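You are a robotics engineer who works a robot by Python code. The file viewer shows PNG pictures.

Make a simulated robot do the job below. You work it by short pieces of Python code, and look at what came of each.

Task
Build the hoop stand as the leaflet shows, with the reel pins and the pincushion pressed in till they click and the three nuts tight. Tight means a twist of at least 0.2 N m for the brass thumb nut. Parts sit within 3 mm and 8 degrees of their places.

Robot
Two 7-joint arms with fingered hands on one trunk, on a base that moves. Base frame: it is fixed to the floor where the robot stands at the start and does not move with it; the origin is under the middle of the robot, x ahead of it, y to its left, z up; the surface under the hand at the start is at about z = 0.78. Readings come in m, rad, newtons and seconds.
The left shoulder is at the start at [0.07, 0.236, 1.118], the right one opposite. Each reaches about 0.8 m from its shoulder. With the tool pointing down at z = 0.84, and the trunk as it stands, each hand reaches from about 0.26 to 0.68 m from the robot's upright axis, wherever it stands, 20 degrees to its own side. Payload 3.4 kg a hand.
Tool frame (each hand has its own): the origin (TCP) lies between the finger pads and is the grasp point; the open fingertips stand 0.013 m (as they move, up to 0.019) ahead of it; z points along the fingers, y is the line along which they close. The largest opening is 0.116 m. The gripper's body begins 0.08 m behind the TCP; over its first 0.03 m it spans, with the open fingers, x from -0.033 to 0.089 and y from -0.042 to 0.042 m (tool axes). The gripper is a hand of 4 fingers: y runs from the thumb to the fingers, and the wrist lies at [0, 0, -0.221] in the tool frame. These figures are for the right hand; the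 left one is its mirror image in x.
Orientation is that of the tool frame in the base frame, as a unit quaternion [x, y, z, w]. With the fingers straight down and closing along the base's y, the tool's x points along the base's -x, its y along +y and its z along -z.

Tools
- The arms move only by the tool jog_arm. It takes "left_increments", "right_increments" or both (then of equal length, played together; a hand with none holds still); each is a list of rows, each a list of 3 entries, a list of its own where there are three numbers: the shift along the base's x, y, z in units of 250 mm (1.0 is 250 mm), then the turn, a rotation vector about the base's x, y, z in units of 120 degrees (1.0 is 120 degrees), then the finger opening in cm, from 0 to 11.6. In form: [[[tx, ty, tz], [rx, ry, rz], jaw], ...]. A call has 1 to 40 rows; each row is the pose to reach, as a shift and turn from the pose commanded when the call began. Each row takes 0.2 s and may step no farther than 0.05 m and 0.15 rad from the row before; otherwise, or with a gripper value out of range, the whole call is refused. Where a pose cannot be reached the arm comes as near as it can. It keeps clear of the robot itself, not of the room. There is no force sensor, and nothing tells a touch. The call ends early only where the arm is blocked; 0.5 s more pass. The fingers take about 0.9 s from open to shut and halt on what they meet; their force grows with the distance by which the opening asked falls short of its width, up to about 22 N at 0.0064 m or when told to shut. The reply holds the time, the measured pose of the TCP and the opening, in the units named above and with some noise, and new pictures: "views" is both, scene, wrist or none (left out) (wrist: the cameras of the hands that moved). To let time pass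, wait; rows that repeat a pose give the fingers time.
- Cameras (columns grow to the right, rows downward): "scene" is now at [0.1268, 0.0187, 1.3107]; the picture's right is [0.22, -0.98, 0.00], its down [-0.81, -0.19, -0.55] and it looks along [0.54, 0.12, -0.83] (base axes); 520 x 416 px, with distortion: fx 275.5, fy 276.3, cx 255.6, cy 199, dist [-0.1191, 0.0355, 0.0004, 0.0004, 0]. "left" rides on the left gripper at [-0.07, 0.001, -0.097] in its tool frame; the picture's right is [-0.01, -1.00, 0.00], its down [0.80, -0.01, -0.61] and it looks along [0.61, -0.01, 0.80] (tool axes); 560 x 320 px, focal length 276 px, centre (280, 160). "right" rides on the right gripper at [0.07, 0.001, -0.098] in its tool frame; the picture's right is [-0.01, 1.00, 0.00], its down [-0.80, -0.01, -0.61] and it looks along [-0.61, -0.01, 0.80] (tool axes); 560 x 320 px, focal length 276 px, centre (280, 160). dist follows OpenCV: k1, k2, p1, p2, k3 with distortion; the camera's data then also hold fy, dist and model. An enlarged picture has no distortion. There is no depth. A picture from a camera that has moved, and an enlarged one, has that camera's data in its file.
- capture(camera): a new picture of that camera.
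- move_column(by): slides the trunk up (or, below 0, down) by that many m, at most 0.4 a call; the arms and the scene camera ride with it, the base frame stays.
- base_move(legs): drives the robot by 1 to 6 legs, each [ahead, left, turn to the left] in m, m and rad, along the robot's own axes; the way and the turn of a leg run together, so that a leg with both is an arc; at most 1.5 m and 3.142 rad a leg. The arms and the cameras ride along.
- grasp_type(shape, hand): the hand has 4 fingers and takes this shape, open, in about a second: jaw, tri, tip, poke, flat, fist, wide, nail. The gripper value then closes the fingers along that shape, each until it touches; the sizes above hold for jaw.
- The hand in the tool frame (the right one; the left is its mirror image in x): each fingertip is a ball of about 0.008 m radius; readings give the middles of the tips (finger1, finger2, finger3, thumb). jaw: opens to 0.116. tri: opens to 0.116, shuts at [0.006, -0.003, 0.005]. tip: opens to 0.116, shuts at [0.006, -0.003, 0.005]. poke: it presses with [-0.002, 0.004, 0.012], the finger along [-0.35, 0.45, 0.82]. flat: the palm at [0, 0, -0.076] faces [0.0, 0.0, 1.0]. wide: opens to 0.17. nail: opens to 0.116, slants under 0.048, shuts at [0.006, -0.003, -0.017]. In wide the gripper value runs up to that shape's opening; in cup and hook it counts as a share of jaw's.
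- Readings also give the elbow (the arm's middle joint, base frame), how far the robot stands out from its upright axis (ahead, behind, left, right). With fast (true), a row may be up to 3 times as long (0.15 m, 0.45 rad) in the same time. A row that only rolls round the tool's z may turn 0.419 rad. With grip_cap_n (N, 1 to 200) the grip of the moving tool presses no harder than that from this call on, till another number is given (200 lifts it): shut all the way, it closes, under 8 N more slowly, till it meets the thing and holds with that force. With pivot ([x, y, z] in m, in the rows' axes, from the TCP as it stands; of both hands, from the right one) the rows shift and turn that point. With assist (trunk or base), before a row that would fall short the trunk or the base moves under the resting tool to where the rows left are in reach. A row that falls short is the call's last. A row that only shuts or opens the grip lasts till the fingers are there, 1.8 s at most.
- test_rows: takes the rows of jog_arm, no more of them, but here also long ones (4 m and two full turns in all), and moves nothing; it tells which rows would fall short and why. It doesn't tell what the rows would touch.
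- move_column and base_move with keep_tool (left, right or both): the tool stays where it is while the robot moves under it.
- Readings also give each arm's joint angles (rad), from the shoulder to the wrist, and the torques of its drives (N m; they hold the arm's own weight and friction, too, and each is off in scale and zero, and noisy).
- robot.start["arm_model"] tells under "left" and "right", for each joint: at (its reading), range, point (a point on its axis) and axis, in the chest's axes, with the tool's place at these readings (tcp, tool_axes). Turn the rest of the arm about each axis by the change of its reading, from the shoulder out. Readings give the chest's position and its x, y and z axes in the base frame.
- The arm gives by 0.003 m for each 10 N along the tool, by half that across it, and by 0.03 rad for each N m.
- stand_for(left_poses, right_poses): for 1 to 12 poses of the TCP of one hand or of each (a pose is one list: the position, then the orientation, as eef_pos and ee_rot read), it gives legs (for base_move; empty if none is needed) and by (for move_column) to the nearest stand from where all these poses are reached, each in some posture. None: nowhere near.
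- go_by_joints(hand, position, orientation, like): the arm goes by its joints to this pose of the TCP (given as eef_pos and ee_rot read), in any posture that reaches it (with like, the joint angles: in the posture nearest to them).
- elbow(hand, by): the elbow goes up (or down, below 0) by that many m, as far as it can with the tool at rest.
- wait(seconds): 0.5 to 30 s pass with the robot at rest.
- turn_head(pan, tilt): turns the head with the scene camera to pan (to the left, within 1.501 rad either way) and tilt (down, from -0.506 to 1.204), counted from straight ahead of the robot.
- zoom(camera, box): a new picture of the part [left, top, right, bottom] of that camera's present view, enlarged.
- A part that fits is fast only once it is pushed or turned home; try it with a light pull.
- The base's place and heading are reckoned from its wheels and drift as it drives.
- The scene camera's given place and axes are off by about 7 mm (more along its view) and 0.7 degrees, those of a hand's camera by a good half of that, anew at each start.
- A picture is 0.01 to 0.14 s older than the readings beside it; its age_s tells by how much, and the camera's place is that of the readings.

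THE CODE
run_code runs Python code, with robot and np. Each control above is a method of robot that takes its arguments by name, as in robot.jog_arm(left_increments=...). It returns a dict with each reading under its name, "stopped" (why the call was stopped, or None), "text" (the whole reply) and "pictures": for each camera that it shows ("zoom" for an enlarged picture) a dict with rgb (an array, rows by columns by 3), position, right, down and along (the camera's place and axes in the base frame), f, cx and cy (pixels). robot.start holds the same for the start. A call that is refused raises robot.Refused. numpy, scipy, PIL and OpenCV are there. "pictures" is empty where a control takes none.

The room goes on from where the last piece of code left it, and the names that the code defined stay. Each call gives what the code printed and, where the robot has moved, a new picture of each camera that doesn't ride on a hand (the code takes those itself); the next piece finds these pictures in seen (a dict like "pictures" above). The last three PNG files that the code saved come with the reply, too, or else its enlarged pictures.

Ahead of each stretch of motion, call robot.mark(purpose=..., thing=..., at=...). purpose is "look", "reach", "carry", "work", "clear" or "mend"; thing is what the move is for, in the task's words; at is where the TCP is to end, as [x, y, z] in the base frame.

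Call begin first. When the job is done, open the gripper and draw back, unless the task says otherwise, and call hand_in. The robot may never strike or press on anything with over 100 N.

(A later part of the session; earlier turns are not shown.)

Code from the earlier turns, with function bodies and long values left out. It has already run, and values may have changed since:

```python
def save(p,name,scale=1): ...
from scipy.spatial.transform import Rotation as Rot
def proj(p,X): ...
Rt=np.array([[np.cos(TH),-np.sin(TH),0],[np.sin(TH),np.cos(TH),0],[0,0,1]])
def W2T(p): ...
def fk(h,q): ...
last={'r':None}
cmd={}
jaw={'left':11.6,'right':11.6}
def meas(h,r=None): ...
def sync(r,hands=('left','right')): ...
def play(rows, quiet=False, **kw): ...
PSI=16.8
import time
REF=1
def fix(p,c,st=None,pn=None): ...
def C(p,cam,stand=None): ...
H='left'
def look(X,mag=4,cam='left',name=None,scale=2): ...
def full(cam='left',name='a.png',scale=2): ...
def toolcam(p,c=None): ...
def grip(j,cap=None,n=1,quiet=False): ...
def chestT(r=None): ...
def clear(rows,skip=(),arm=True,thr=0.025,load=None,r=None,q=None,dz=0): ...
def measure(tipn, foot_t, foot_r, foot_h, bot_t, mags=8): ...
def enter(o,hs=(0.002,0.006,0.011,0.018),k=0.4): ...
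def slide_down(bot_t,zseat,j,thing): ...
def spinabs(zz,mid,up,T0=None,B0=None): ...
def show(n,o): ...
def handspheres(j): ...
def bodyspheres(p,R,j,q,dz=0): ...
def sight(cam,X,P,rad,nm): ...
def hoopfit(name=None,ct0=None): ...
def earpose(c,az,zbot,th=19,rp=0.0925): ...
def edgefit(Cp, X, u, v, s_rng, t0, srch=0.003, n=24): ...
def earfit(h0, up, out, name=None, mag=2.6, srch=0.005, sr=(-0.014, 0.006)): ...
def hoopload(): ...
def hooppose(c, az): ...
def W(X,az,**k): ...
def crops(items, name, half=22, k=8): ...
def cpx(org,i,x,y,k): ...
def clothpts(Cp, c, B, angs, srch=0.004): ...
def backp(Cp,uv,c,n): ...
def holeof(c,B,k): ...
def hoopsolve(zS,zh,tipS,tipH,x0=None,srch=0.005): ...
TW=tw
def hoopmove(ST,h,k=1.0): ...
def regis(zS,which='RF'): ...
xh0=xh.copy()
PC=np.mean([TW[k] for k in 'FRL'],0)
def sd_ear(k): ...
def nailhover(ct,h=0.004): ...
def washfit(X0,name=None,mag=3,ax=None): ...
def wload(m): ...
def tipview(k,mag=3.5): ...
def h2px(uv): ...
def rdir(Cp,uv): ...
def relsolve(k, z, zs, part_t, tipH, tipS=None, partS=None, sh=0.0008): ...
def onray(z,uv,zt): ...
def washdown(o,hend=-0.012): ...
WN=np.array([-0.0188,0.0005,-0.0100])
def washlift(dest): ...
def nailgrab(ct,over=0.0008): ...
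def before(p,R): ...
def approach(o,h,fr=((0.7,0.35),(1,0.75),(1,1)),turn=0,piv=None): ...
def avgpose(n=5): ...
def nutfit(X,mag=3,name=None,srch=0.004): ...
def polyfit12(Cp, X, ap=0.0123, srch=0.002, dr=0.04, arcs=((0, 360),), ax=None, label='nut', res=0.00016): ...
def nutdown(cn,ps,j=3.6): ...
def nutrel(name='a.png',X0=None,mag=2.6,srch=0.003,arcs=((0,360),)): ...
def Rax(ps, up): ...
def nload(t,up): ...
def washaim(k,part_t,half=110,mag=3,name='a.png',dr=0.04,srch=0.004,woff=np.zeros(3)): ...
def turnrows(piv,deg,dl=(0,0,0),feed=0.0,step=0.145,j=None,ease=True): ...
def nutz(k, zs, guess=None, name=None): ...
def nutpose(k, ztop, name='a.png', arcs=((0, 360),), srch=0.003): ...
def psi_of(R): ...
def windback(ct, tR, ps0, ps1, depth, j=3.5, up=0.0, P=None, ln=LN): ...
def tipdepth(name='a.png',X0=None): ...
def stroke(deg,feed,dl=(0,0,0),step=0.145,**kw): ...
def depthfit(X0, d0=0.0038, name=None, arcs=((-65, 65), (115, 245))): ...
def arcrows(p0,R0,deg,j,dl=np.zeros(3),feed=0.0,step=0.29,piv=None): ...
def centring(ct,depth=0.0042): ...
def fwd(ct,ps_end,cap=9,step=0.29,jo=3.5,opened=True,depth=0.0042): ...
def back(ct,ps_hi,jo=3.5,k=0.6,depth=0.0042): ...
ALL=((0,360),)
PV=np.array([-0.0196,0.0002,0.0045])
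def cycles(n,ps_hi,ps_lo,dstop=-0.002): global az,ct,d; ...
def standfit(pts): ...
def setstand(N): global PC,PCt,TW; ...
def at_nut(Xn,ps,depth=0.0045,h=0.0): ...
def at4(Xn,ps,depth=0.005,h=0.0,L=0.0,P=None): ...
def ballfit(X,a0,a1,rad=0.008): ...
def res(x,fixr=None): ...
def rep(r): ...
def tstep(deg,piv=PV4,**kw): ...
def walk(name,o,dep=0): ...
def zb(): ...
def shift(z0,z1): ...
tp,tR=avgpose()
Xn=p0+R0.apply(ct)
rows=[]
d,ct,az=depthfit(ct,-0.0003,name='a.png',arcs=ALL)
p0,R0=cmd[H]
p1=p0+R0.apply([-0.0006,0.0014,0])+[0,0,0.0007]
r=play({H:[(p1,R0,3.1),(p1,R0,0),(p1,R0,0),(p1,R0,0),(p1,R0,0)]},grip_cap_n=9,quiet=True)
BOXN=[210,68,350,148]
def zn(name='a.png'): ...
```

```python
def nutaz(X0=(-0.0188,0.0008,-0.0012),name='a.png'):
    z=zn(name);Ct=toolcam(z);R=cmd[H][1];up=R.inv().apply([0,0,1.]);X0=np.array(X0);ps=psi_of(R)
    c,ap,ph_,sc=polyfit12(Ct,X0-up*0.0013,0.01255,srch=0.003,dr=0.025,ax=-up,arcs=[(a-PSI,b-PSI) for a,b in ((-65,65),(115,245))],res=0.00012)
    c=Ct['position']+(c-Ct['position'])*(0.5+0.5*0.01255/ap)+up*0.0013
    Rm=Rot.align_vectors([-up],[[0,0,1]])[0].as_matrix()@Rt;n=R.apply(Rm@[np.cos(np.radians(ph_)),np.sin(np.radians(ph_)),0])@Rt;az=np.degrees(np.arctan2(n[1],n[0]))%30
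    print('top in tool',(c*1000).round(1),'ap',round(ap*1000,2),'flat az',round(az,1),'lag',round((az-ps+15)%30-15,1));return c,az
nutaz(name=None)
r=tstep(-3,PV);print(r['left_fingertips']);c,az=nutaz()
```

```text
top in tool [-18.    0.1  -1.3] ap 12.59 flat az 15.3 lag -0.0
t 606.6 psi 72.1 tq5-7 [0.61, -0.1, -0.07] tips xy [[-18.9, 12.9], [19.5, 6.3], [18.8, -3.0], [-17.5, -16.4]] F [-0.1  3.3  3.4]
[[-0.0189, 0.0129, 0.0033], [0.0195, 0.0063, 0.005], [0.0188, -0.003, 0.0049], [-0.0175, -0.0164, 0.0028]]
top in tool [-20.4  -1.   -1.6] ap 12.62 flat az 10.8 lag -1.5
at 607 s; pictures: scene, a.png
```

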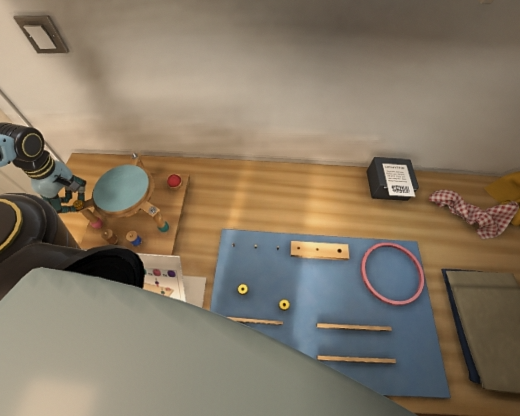

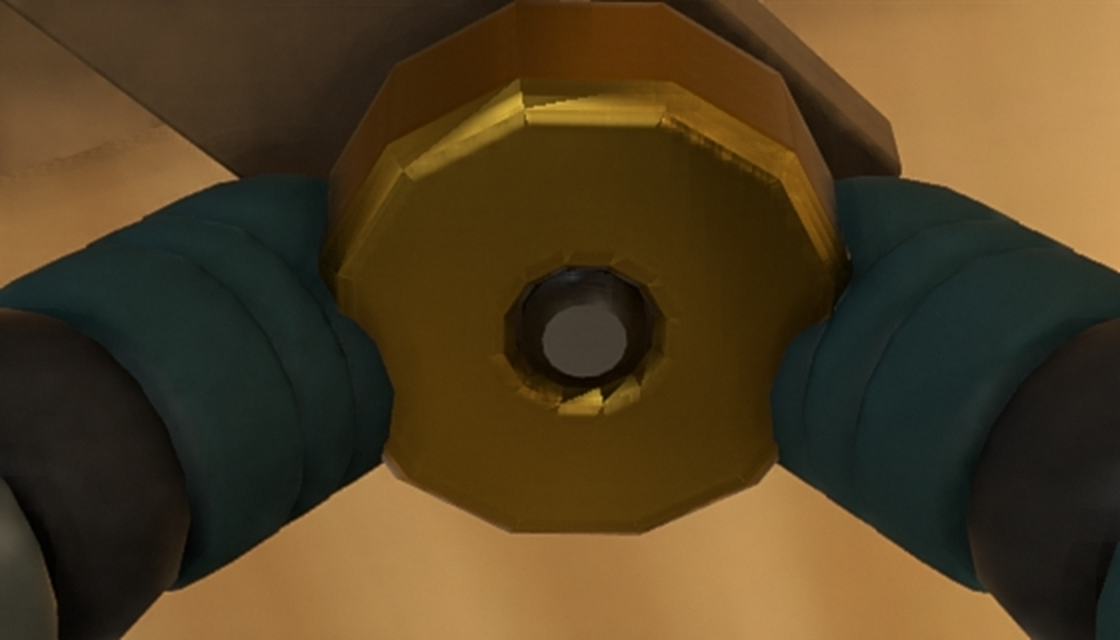

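```python
robot.mark(purpose='mend',thing='brass thumb nut',at=[float(x) for x in cmd[H][0]])
r=grip(3.2,quiet=True);rep(r);r_free=r
c,az=nutaz((-0.0205,-0.001,-0.0015))
```

```text
t 607.9 psi 72.1 tq5-7 [0.0, -0.07, -0.05] tips xy [[-19.2, 24.4], [18.9, 23.5], [19.3, -24.0], [-17.8, -24.2]] F [ 1.5  0.5 -3.4]
top in tool [-16.6  -0.6   0.7] ap 12.06 flat az 10.9 lag -1.4
at 608 s; pictures: scene, a.png
```

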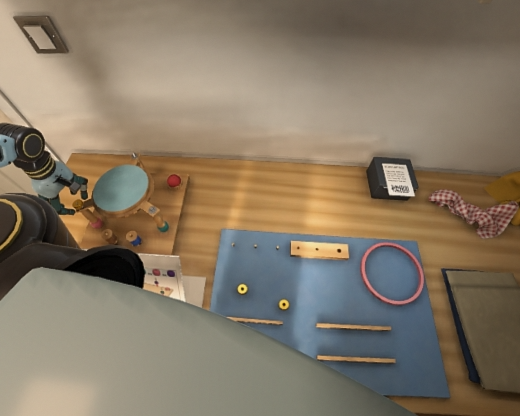

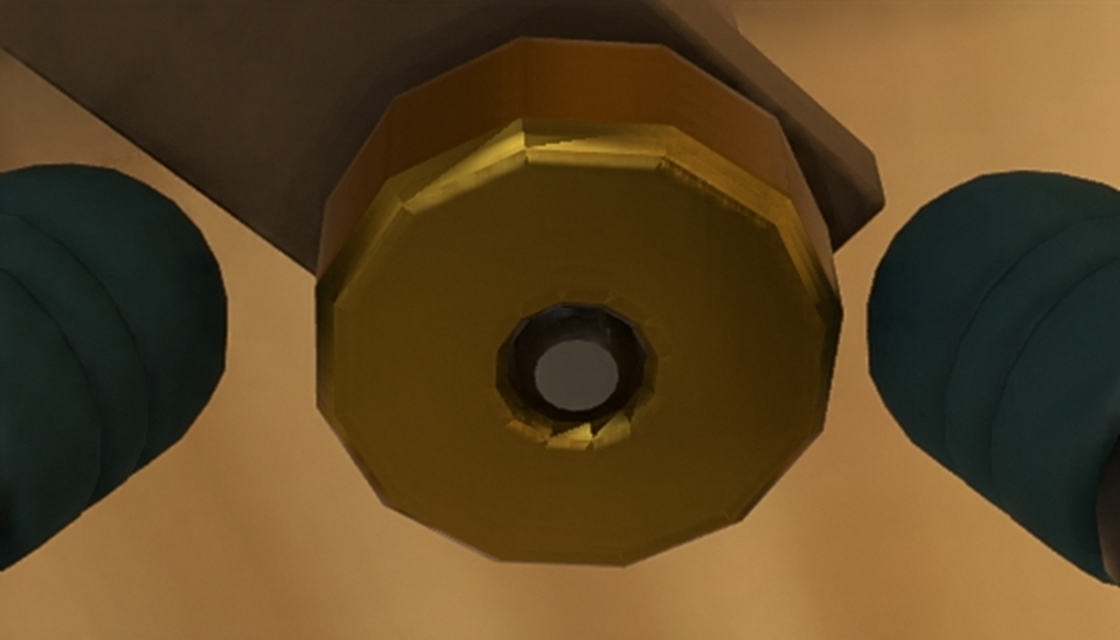

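```python
p0,R0=cmd[H];p1=p0+R0.apply([-0.0005,-0.0014,0])
robot.mark(purpose='work',thing='brass thumb nut',at=[float(x) for x in p1])
r=play({H:[(p1,R0,2.2)]*3},grip_cap_n=200,quiet=True);rep(r);c,az=nutaz(name=None)
def tstep(deg,piv=PV,j=None,n=1,**kw):
    p0,R0=cmd[H];X=p0+R0.apply(piv);rows=[]
    for k in range(1,n+1):
        R=Rot.from_rotvec([0,0,np.radians(deg)*k/n])*R0;rows.append((X-R.apply(piv),R,jaw[H] if j is None else j))
    r=play({H:rows},quiet=True,**kw);rep(r);return r
r=tstep(-5);print(r['left_fingertips'],r['left_gripper_width']);c,az=nutaz()
```

```text
t 609.1 psi 72.1 tq5-7 [0.87, -0.3, -0.03] tips xy [[-18.8, 14.7], [17.9, 10.2], [19.3, -9.9], [-17.6, -15.2]] F [-0.5  4.7  4.6]
top in tool [-20.6   0.9  -1.5] ap 12.59 flat az 8.5 lag -3.8
t 610.4 psi 67.1 tq5-7 [0.51, -0.15, -0.01] tips xy [[-18.9, 18.6], [18.7, 18.4], [18.0, -17.7], [-18.2, -18.4]] F [-1.4  2.6  6.5]
[[-0.0189, 0.0186, 0.0045], [0.0187, 0.0184, 0.0054], [0.018, -0.0177, 0.0035], [-0.0182, -0.0184, 0.0044]] 0.0212
top in tool [-20.5   0.4  -0.8] ap 12.42 flat az 3.9 lag -3.4
at 610 s; pictures: scene, a.png
```

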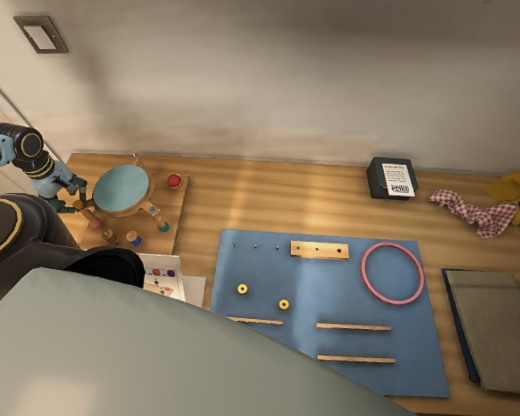

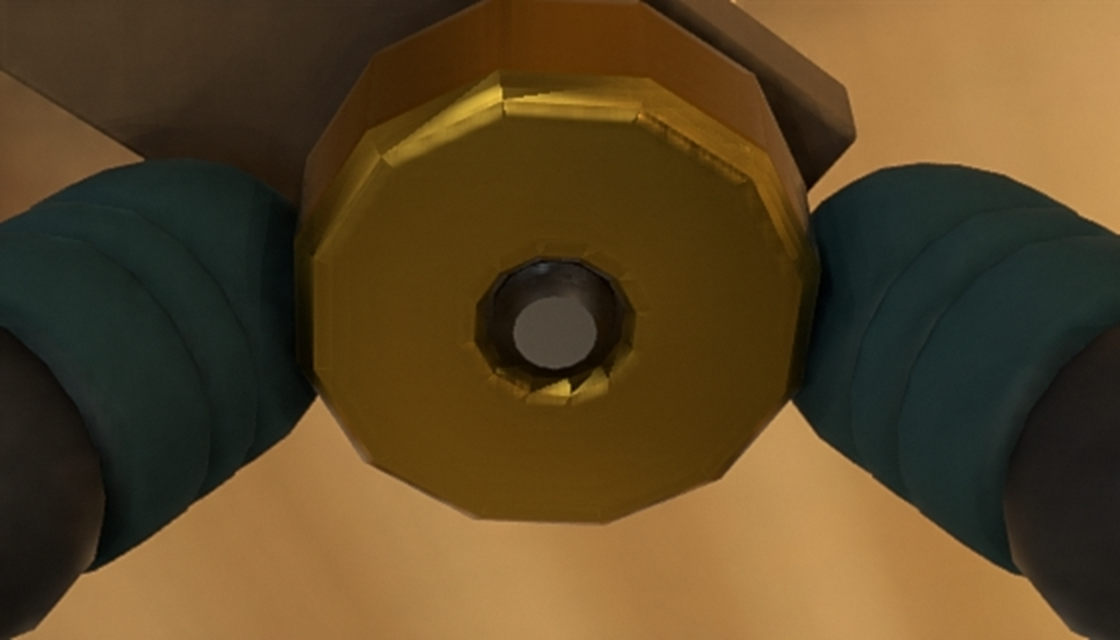

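```python
print(cmd[H][0],round(psi_of(cmd[H][1]),1),jaw[H])
robot.mark(purpose='work',thing='brass thumb nut',at=[float(x) for x in cmd[H][0]])
for i in range(3):
    r=tstep(-6);c,az=nutaz((-0.0205,0.0004,-0.0012),name='a.png')
    lag=(az-psi_of(cmd[H][1])+15)%30-15
    if abs(r['left_joint torques'][6])>0.25 or lag>0.5 or c[0]<-0.0225: break
```

```text
[0.4883 0.5539 0.9192] 67.3 2.2
t 611.1 psi 61.5 tq5-7 [0.41, -0.11, -0.03] tips xy [[-18.5, 19.1], [18.7, 18.4], [18.0, -17.7], [-18.2, -18.4]] F [-0.8  1.7  6.3]
top in tool [-19.5   0.3  -1.1] ap 12.54 flat az 3.4 lag 2.1
at 611 s; pictures: scene, a.png
```

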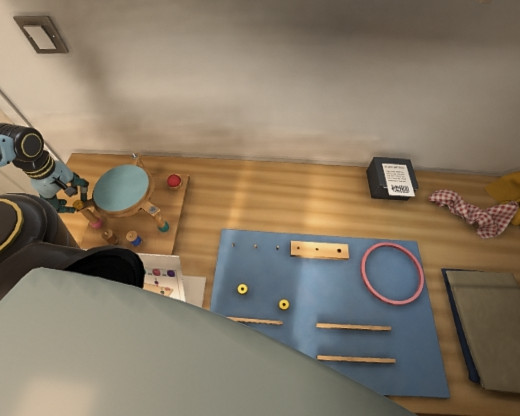

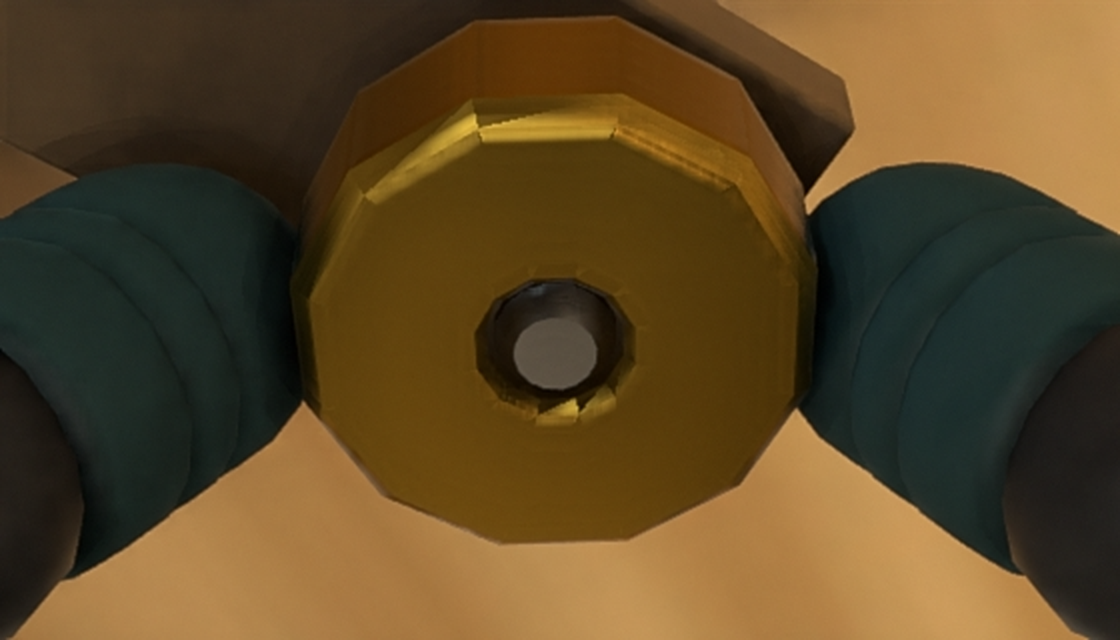

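```python
pr,Rr=meas('right',last['r'])
z=robot.zoom(camera='right',box=[40,120,180,200])['pictures']['zoom'];p=full('right','c.png',2)
tp,tR=avgpose()
z=look(tp+tR.apply([0,0,0.0]),6,'scene','b.png',2)
z=look(tp+tR.apply([0.019,0,0.005]),5,'left','a.png',2)
```

```text
at 611 s; pictures: c.png, b.png, a.png
```

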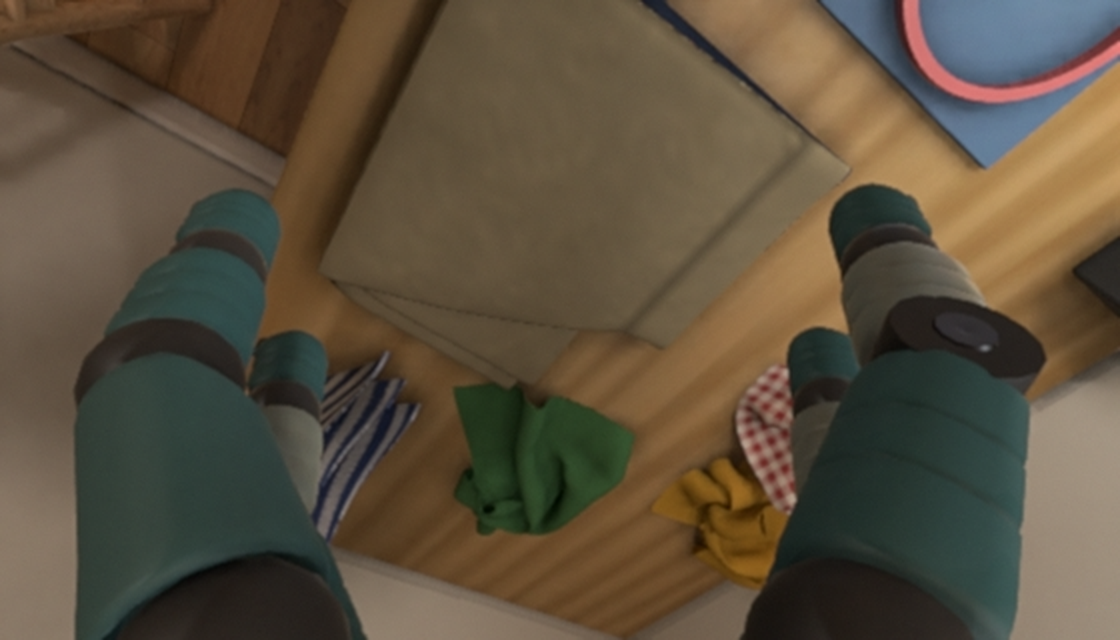

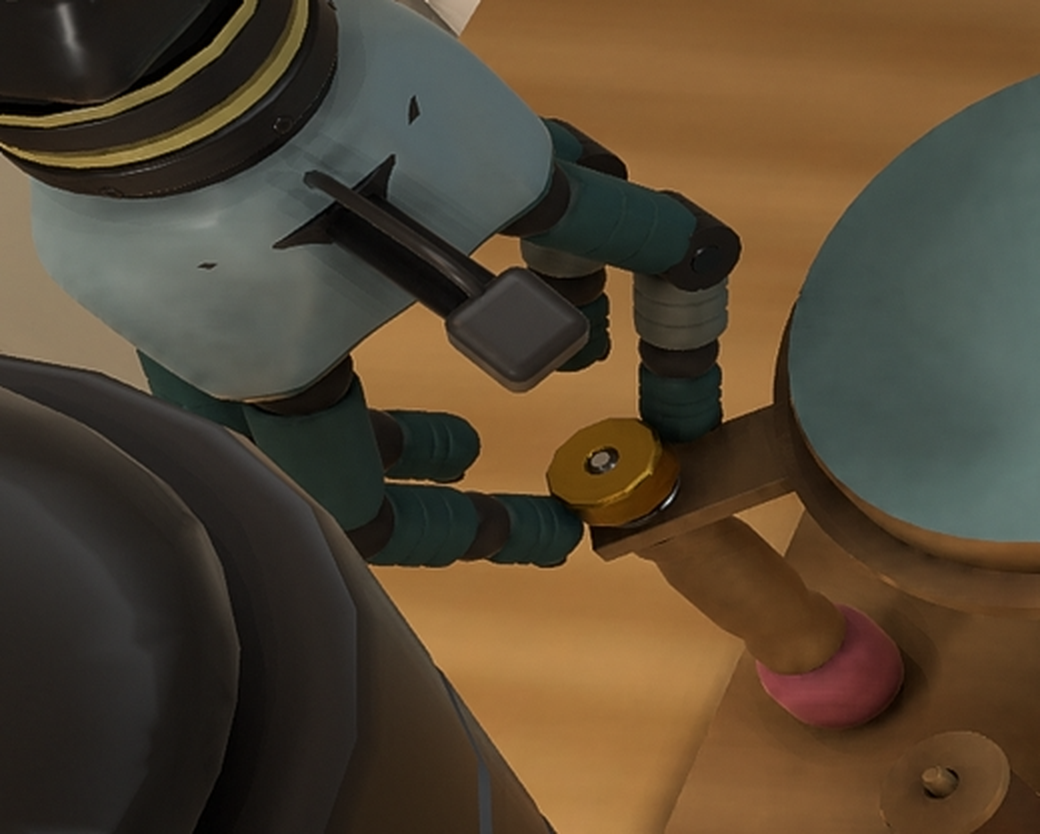

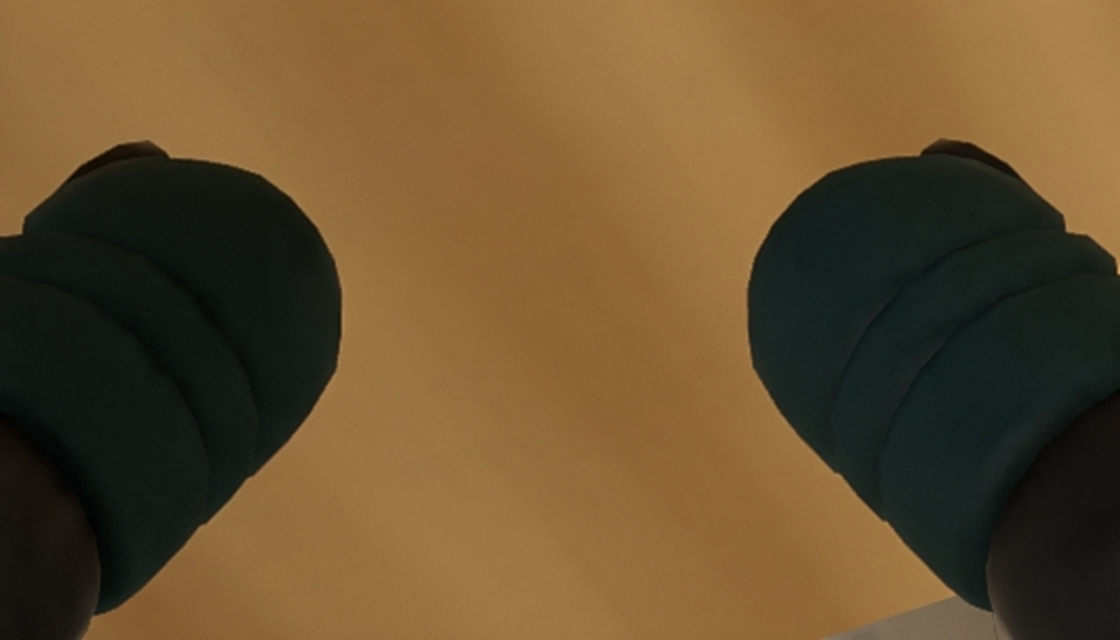

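```python
print(WN)
p0,R0=cmd[H];p1=p0+R0.apply([-0.0016,-0.0003,0])
robot.mark(purpose='work',thing='brass thumb nut',at=[float(x) for x in p1])
r=play({H:[(p0,R0,3.0),(p1,R0,3.0),(p1,R0,3.0)]},quiet=True);rep(r);r_free=r;c,az=nutaz((-0.017,0.0007,-0.0012),name='b.png')
if abs(c[0]+0.0168)<0.0009:
    r=play({H:[(p1,R0,1.4)]*3},quiet=True);rep(r);c,az=nutaz(c)
```

```text
[-0.0188  0.0005 -0.01  ]
t 613.3 psi 61.3 tq5-7 [-0.24, -0.27, -0.05] tips xy [[-18.6, 22.6], [19.6, 23.3], [18.9, -23.1], [-18.1, -22.9]] F [-0.6 -2.1  8.3]
top in tool [-17.2   0.6  -1.2] ap 12.56 flat az 3.6 lag 2.3
t 614.9 psi 61.2 tq5-7 [-0.08, 0.5, -0.05] tips xy [[-19.2, 16.1], [18.3, 5.9], [19.0, -4.7], [-18.3, -13.7]] F [-0.3  2.4 -1.1]
top in tool [-17.3   2.1  -1.3] ap 12.56 flat az 17.0 lag -14.3
at 615 s; pictures: scene, b.png, a.png
```

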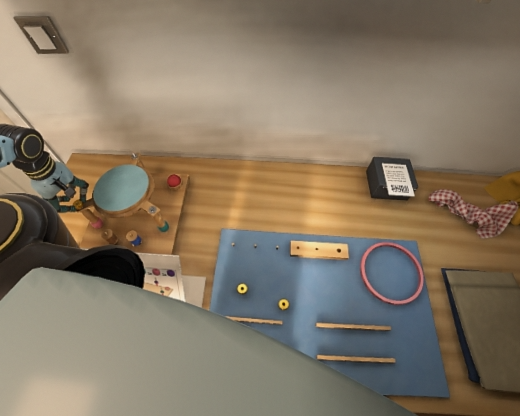

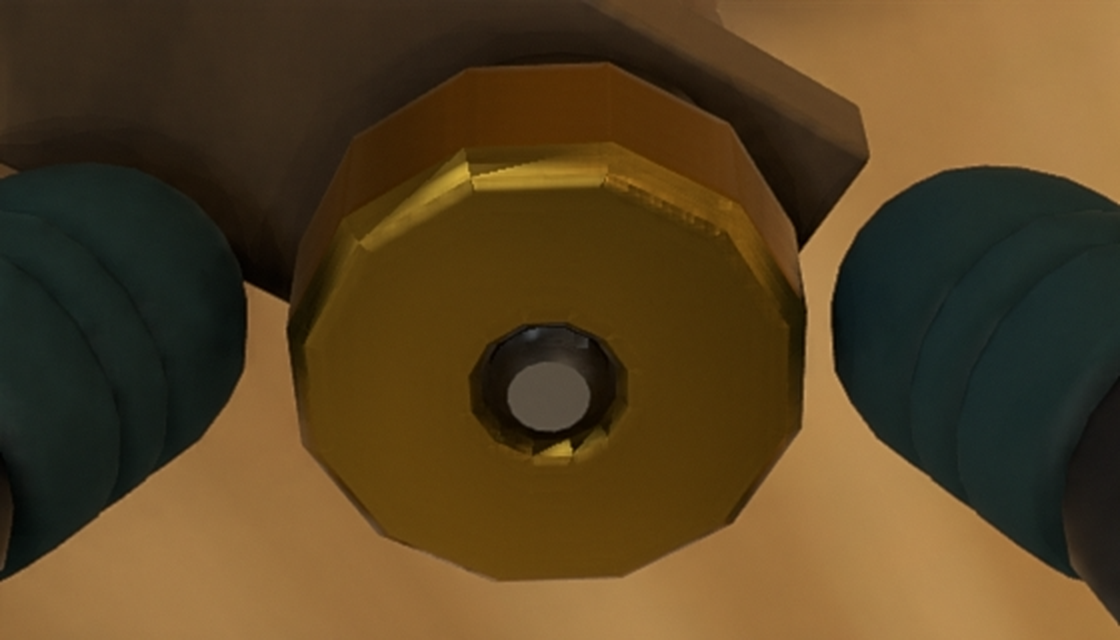

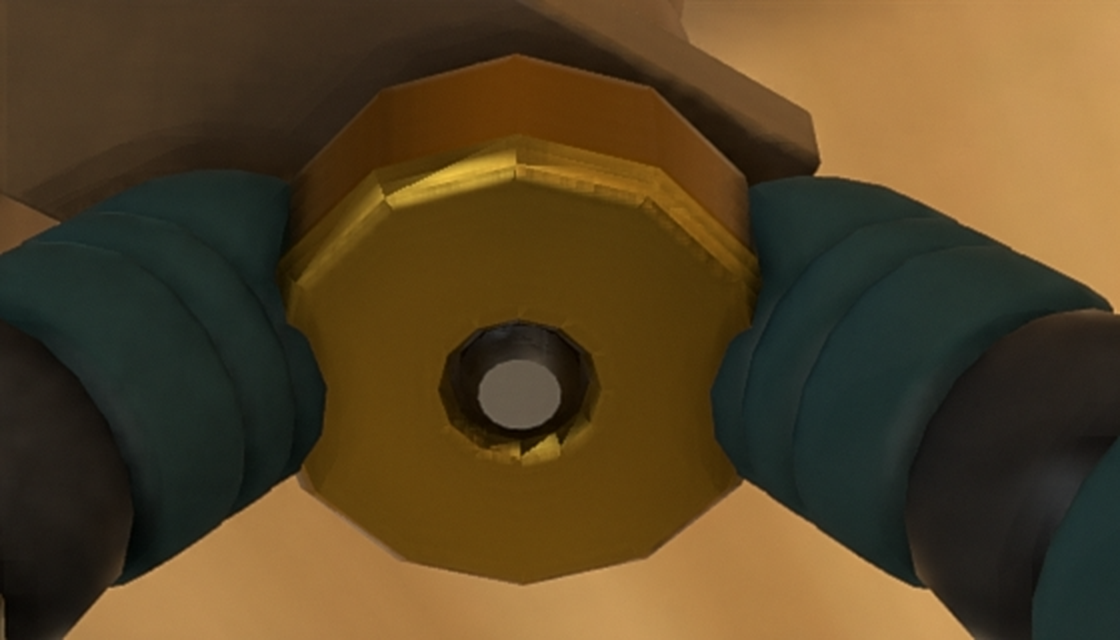

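```python
robot.mark(purpose='work',thing='brass thumb nut',at=[float(x) for x in cmd[H][0]])
for i in range(4):
    r=tstep(-7);c,az=nutaz(c,name='a.png')
    lag=(az-psi_of(cmd[H][1]))%30-15
    print('   lag from corner grip',round(lag,1))
    if abs(r['left_joint torques'][6])>0.25 or lag>5 or abs(c[0]+0.0173)>0.002: break
```

```text
t 615.8 psi 54.2 tq5-7 [0.19, 0.39, -0.05] tips xy [[-19.6, 17.6], [18.8, 7.6], [19.3, -5.2], [-19.2, -13.8]] F [-3.5  1.2  4.7]
top in tool [-18.1   2.2  -1.3] ap 12.53 flat az 13.1 lag -11.2
   lag from corner grip 3.8
t 616.6 psi 47.3 tq5-7 [0.01, -0.03, -0.03] tips xy [[-19.1, 19.8], [19.7, 12.3], [19.6, -11.7], [-19.1, -16.1]] F [0.5 3.  1.2]
top in tool [-18.5   2.9  -1.1] ap 12.49 flat az 6.3 lag -11.0
   lag from corner grip 4.0
t 617.4 psi 40.1 tq5-7 [0.07, 0.1, -0.05] tips xy [[-19.4, 17.2], [19.6, 6.4], [19.0, -6.6], [-18.9, -14.3]] F [-0.3  2.2  0.4]
top in tool [-18.    2.6  -0.9] ap 12.49 flat az 28.5 lag -11.8
   lag from corner grip 3.2
t 618.3 psi 33.4 tq5-7 [0.11, 0.12, -0.03] tips xy [[-19.5, 19.1], [18.8, 12.9], [18.6, -11.9], [-18.0, -17.2]] F [0.1 2.5 0.6]
top in tool [-18.4   1.7  -0.7] ap 12.49 flat az 22.8 lag -10.5
   lag from corner grip 4.5
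at 618 s; pictures: scene, a.png
```

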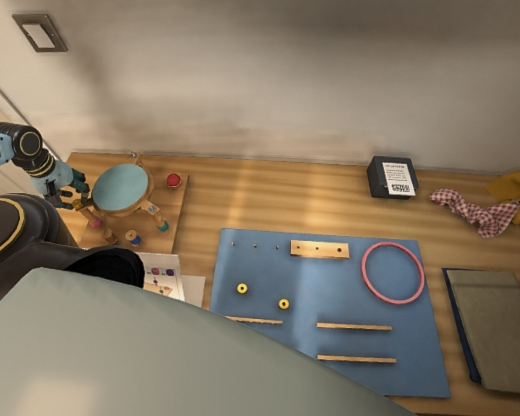

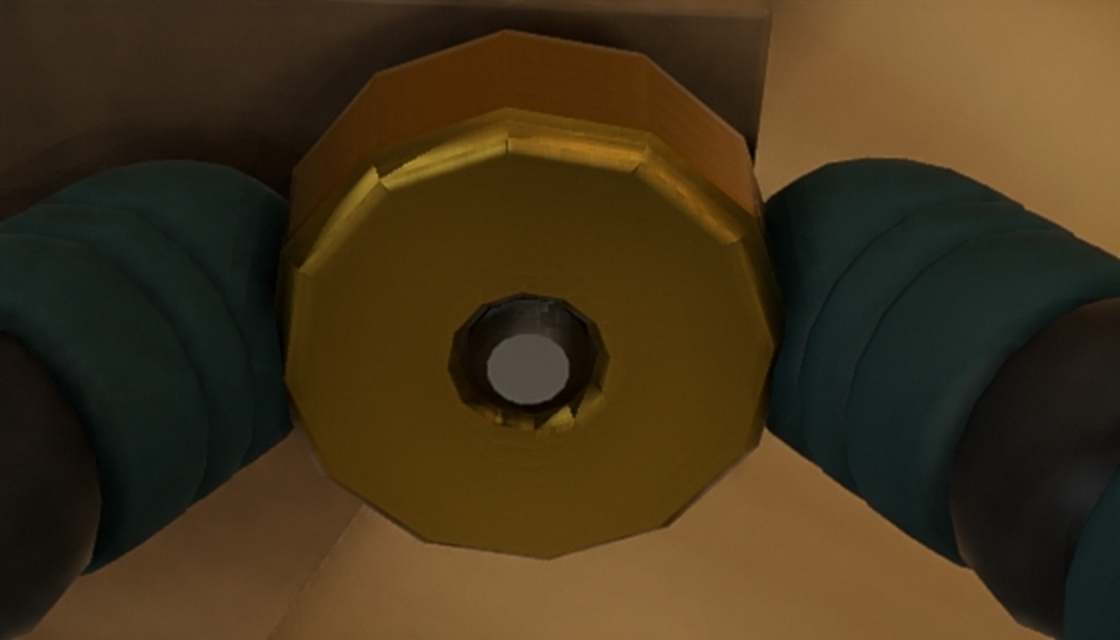

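```python
rows=arcrows(cmd[H][0],cmd[H][1],-24,1.4,step=0.14);clear(rows,skip=('nutL','rodL','wL'),thr=0.02)
for i in range(3):
    r=tstep(-8);c,az=nutaz(c,name='a.png')
    lag=(az-psi_of(cmd[H][1]))%30-15
    print('   lag from corner grip',round(lag,1))
    if abs(r['left_joint torques'][6])>0.25 or lag>8 or lag<-5 or abs(c[0]+0.0175)>0.002: break
```

```text
4 rows; earL 3mm(f-11,0), spL 6mm(f-1-1,3), hoop 7mm(f11,3), flange 8mm(f11,3)
   ik err 0.0 joint margin 0.52 end q [ 1.35  2.05 -1.94  1.71  1.58 -0.92 -1.33] elbow [0.3626 0.359  1.303 ]
t 619.1 psi 25.4 tq5-7 [0.82, -0.08, -0.03] tips xy [[-19.4, 16.4], [19.2, 6.3], [18.5, -6.8], [-19.6, -13.9]] F [ 1.1  6.7 -0.5]
top in tool [-16.8   2.9   1.4] ap 12.05 flat az 18.9 lag -6.4
   lag from corner grip 8.6
at 619 s; pictures: scene, a.png
```

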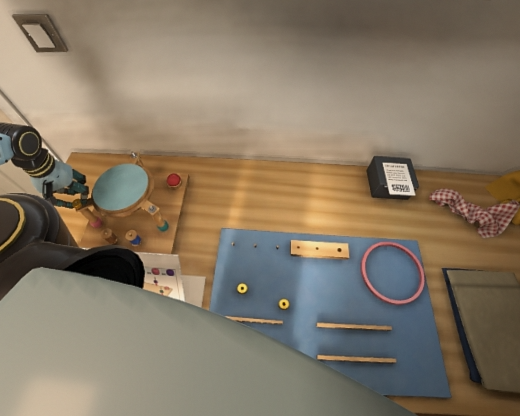

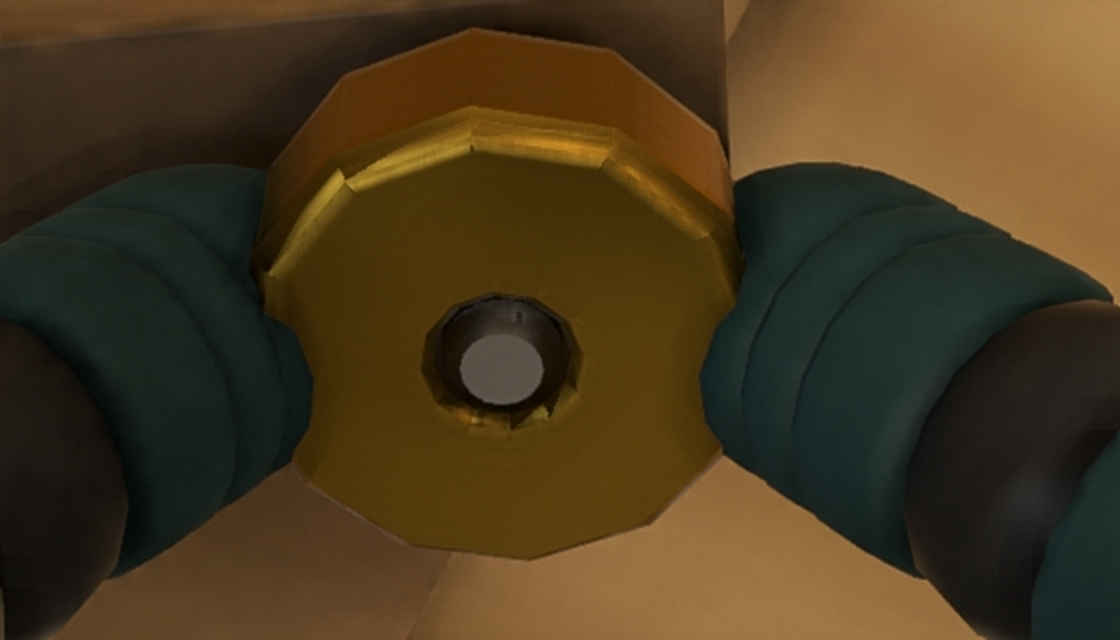

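```python
def twist(r,piv=PV):
    q=np.array(r['left_joint angles']);p,R,pts,axs=fk('left',q);cR=chestT(r)[1];A=axs[4:]@cR.T;M=np.linalg.solve(A,np.array(r['left_joint torques'][4:]))
    lev=cR@(p+R@piv-pts[5]);Fh=np.array([M[1],-M[0]])/lev[2]   # force of the hand on the nut
    T=M[2]-(lev[0]*Fh[1]-lev[1]*Fh[0]);return round(float(T),3),(np.r_[Fh,0]@Rt)[:2].round(1),lev.round(3)
print(twist(r),twist(r_free))
zS=look(PC-[0,0,0.02],3,'scene','b.png',2);Cs=fix(C(zS,'scene',REF),np.zeros(6),None,xh0[12:18])
print({k:np.round(np.array(proj(Cs,v))*2,1) for k,v in TW.items()})
z=look(TW['L']-[0,0,0.01],6,'scene','a.png',2)
```

```text
(-0.104, array([-0.8, -4.6]), array([-0.   , -0.   , -0.227])) (-0.02, array([-1.1,  1.3]), array([ 0.001, -0.   , -0.227]))
{'F': array([608.2, 210.2]), 'R': array([712.9, 512.2]), 'L': array([270.3, 491.8])}
at 620 s; pictures: b.png, a.png
```

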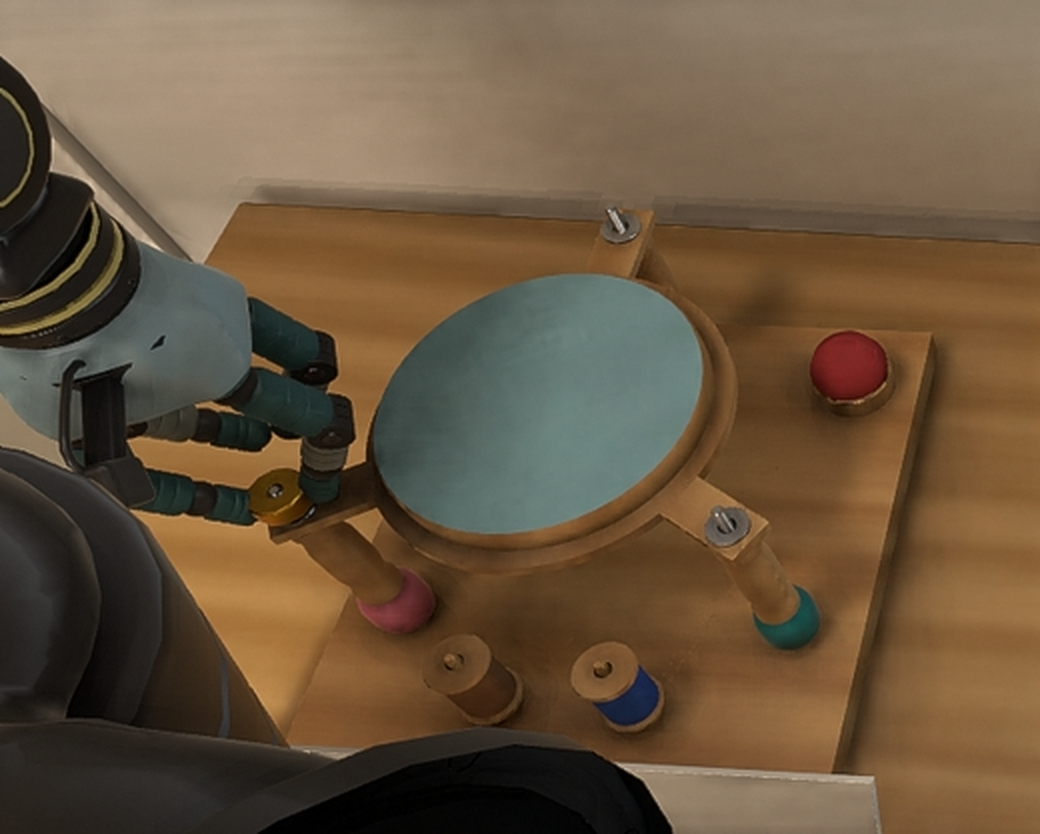

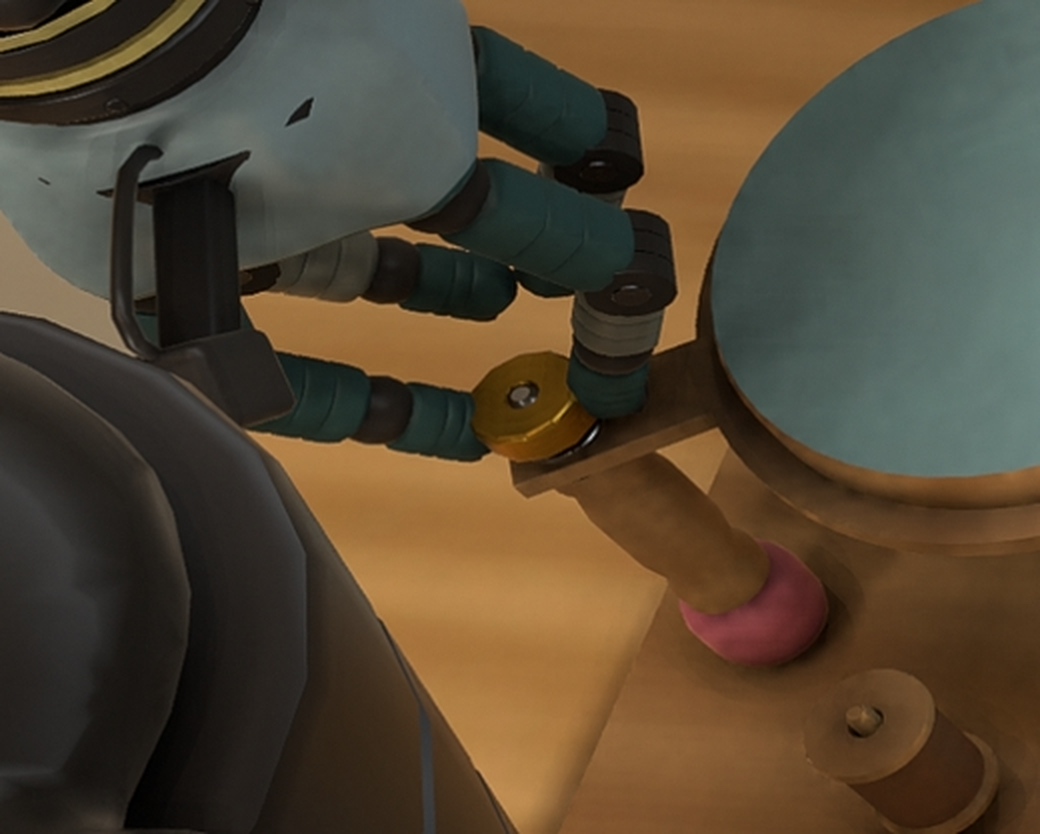

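```python
def rep(r):
    ft=np.array(r['left_fingertips']);T,F,_=twist(r);print('t',r['time_s'],'psi',round(psi_of(meas(H,r)[1]),1),'TWIST',T,'F on nut',F,'tips y',(ft[:,1]*1000).round(1).tolist(),'near x',(ft[[0,3],0]*1000).round(1).tolist())
    return T
def nutaz(X0=(-0.0175,0.0012,-0.0012),name='a.png',free=False):
    z=zn(name);Ct=toolcam(z);R=cmd[H][1];up=R.inv().apply([0,0,1.]);X0=np.array(X0,float);ps=psi_of(R)
    if not free: X0=Ct['position']+(X0-Ct['position'])*((-0.0012-Ct['position'][2])/(X0[2]-Ct['position'][2]))
    c,ap,ph_,sc=polyfit12(Ct,X0-up*0.0013,0.01255,srch=0.003,dr=0.025 if free else 0.008,ax=-up,arcs=[(a-PSI,b-PSI) for a,b in ((-60,60),(120,240))],res=0.00012)
    c=Ct['position']+(c-Ct['position'])*(0.5+0.5*0.01255/ap)+up*0.0013
    Rm=Rot.align_vectors([-up],[[0,0,1]])[0].as_matrix()@Rt;n=R.apply(Rm@[np.cos(np.radians(ph_)),np.sin(np.radians(ph_)),0])@Rt;az=np.degrees(np.arctan2(n[1],n[0]))%30
    print('   top in tool',(c*1000).round(1),'ap',round(ap*1000,2),'flat az',round(az,1),'lag from corner grip',round((az-ps)%30-15,1));return c,az
c,az=nutaz((-0.018,0.0029,-0.0012),name=None)
robot.mark(purpose='work',thing='brass thumb nut',at=[float(x) for x in cmd[H][0]])
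for i in range(2):
    r=tstep(-7,j=0,grip_cap_n=9);c,az=nutaz(c,name='a.png');lag=(az-psi_of(cmd[H][1]))%30-15
    if twist(r)[0]<-0.27 or lag>11 or lag<-5 or abs(c[0]+0.0175)>0.0022: break
```

```text
top in tool [-17.7   2.5  -0.9] ap 12.48 flat az 13.0 lag from corner grip 2.7
t 620.7 psi 18.4 TWIST -0.044 F on nut [ 0.3 -3.9] tips y [16.4, 5.9, -4.3, -13.1] near x [-19.4, -18.8]
   top in tool [-17.2   2.9  -0.9] ap 12.47 flat az 5.0 lag from corner grip 1.7
t 622.1 psi 11.1 TWIST -0.078 F on nut [ 0.1 -4. ] tips y [16.0, 5.7, -3.9, -13.1] near x [-19.9, -18.8]
   top in tool [-17.3   2.5  -1. ] ap 12.51 flat az 29.9 lag from corner grip 3.6
at 622 s; pictures: scene, a.png
```

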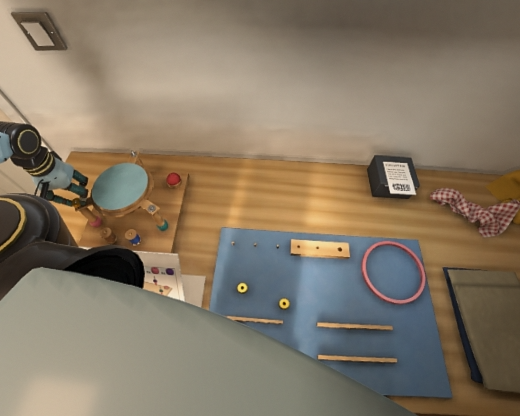

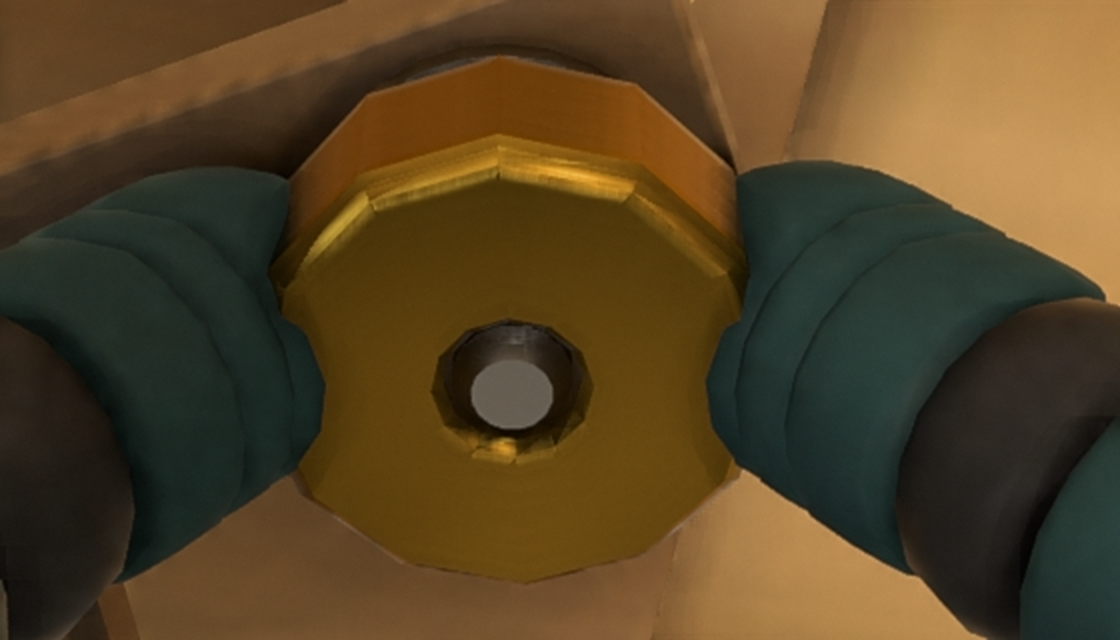

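```python
r=grip(3.3,quiet=True);rep(r);r_free=r
d,ct,az=depthfit(c,-0.0003,name='a.png',arcs=ALL)
PG=np.array([-0.0170,0.0008,0.0045]);DEP=0.0056
print(centring(ct,DEP)*1000)
```

```text
t 623.4 psi 11.2 TWIST -0.019 F on nut [0.2 1.7] tips y [24.8, 24.9, -24.0, -24.1] near x [-19.7, -18.9]
tip depth -1.08 (score 1.44 ) top in tool [-16.6   1.2  -1.1] ap 12.58 flat az 27.7 hand 11.2 lag -13.4
[ 0.08   -0.3609  0.0151]
at 623 s; pictures: scene, a.png
```

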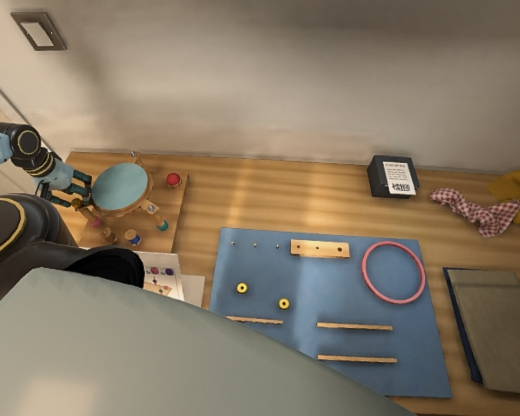

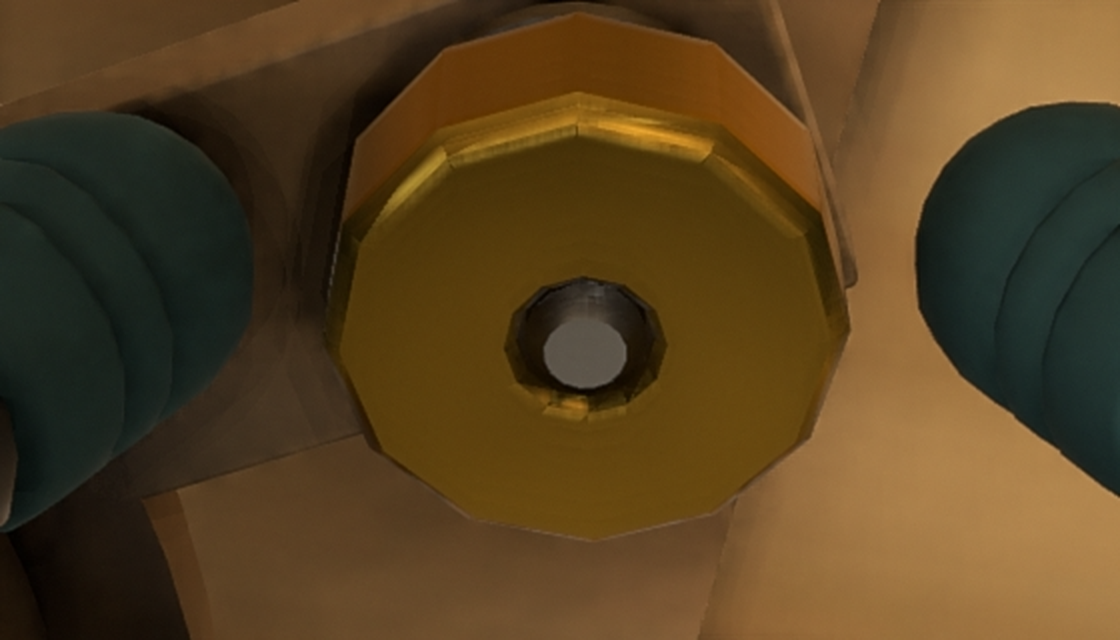

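```python
rows=arcrows(cmd[H][0],cmd[H][1],192.7-psi_of(cmd[H][1]),3.3);clear(rows,skip=('nutL','rodL','wL'),thr=0.012)
r=back(ct,192.7,jo=3.3,k=1.0,depth=DEP);rep(r);r_free=r
d,ct,az=depthfit([-0.017,0.0008,-0.0011],-0.0005,name='a.png',arcs=ALL);print(centring(ct,DEP)*1000)
```

```text
12 rows; earL 3mm(f-11,0), flange 4mm(f-11,1), hoop 5mm(f-11,1), spL 9mm(f-11,9)
   ik err 0.0 joint margin 0.52 end q [ 1.3   2.05 -1.91  1.71  1.65 -1.07  1.85] elbow [0.3631 0.3582 1.3055]
t 626.3 psi -167.6 TWIST 0.119 F on nut [4.1 2.6] tips y [23.4, 24.9, -24.0, -25.8] near x [-19.2, -18.8]
tip depth -0.99 (score 1.17 ) top in tool [-20.9   1.8  -1.9] ap 12.67 flat az 27.9 hand -167.6 lag -14.5
[3.4027 3.0185 0.4346]
at 626 s; pictures: scene, a.png
```

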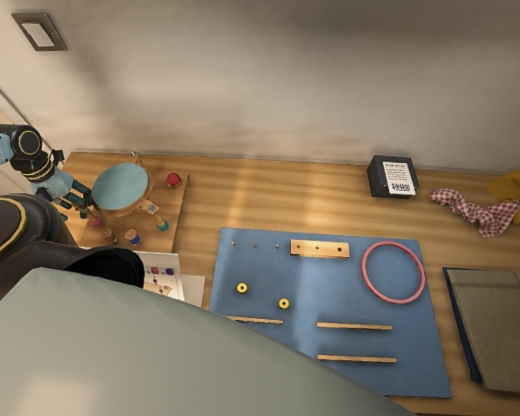

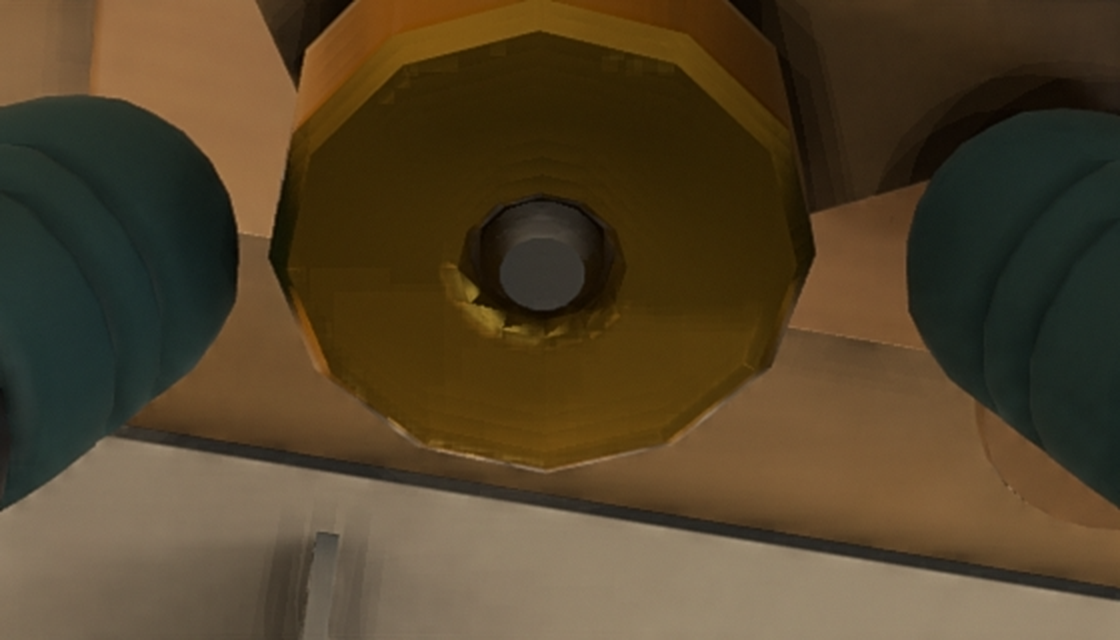

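```python
PV=np.array([-0.0179,-0.0001,0.0045]);PG=np.array([-0.0168,0.0008,0.0045])
p0,R0=cmd[H];p1=p0+centring(ct,DEP)
robot.mark(purpose='work',thing='brass thumb nut',at=[float(x) for x in p1])
r=play({H:[(p1,R0,3.3),(p1,R0,3.0),(p1,R0,0),(p1,R0,0)]},grip_cap_n=9,quiet=True);rep(r);c,az=nutaz(name=None)
def tstep(deg,piv=None,j=None,**kw):
    piv=PV if piv is None else piv;p0,R0=cmd[H];X=p0+R0.apply(piv);rows=[];n=int(np.ceil(abs(deg)/8.5))
    for k in range(1,n+1):
        R=Rot.from_rotvec([0,0,np.radians(deg)*k/n])*R0;rows.append((X-R.apply(piv),R,jaw[H] if j is None else j))
    r=play({H:rows},quiet=True,**kw);rep(r);return r
def tighten(n,deg=-15,Tmax=0.25,lagmax=9):
    global c,az,r
    for i in range(n):
        r=tstep(deg);c,az=nutaz(c,name='a.png');lag=(az-psi_of(cmd[H][1]))%30-15
        if r['stopped'] or twist(r)[0]<-Tmax or lag>lagmax or lag<-6 or abs(c[0]+0.0173)>0.0022: print('halt');break
if abs(c[0]+0.0173)<0.0012: tighten(3)
```

```text
t 628.1 psi -167.5 TWIST -0.012 F on nut [-0.1  1.1] tips y [20.6, 8.2, -6.9, -23.3] near x [-19.2, -19.4]
   top in tool [-14.1   0.8  -0.8] ap 12.51 flat az 29.7 lag from corner grip 2.0
at 628 s; pictures: scene, 1980_zoom.png
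```

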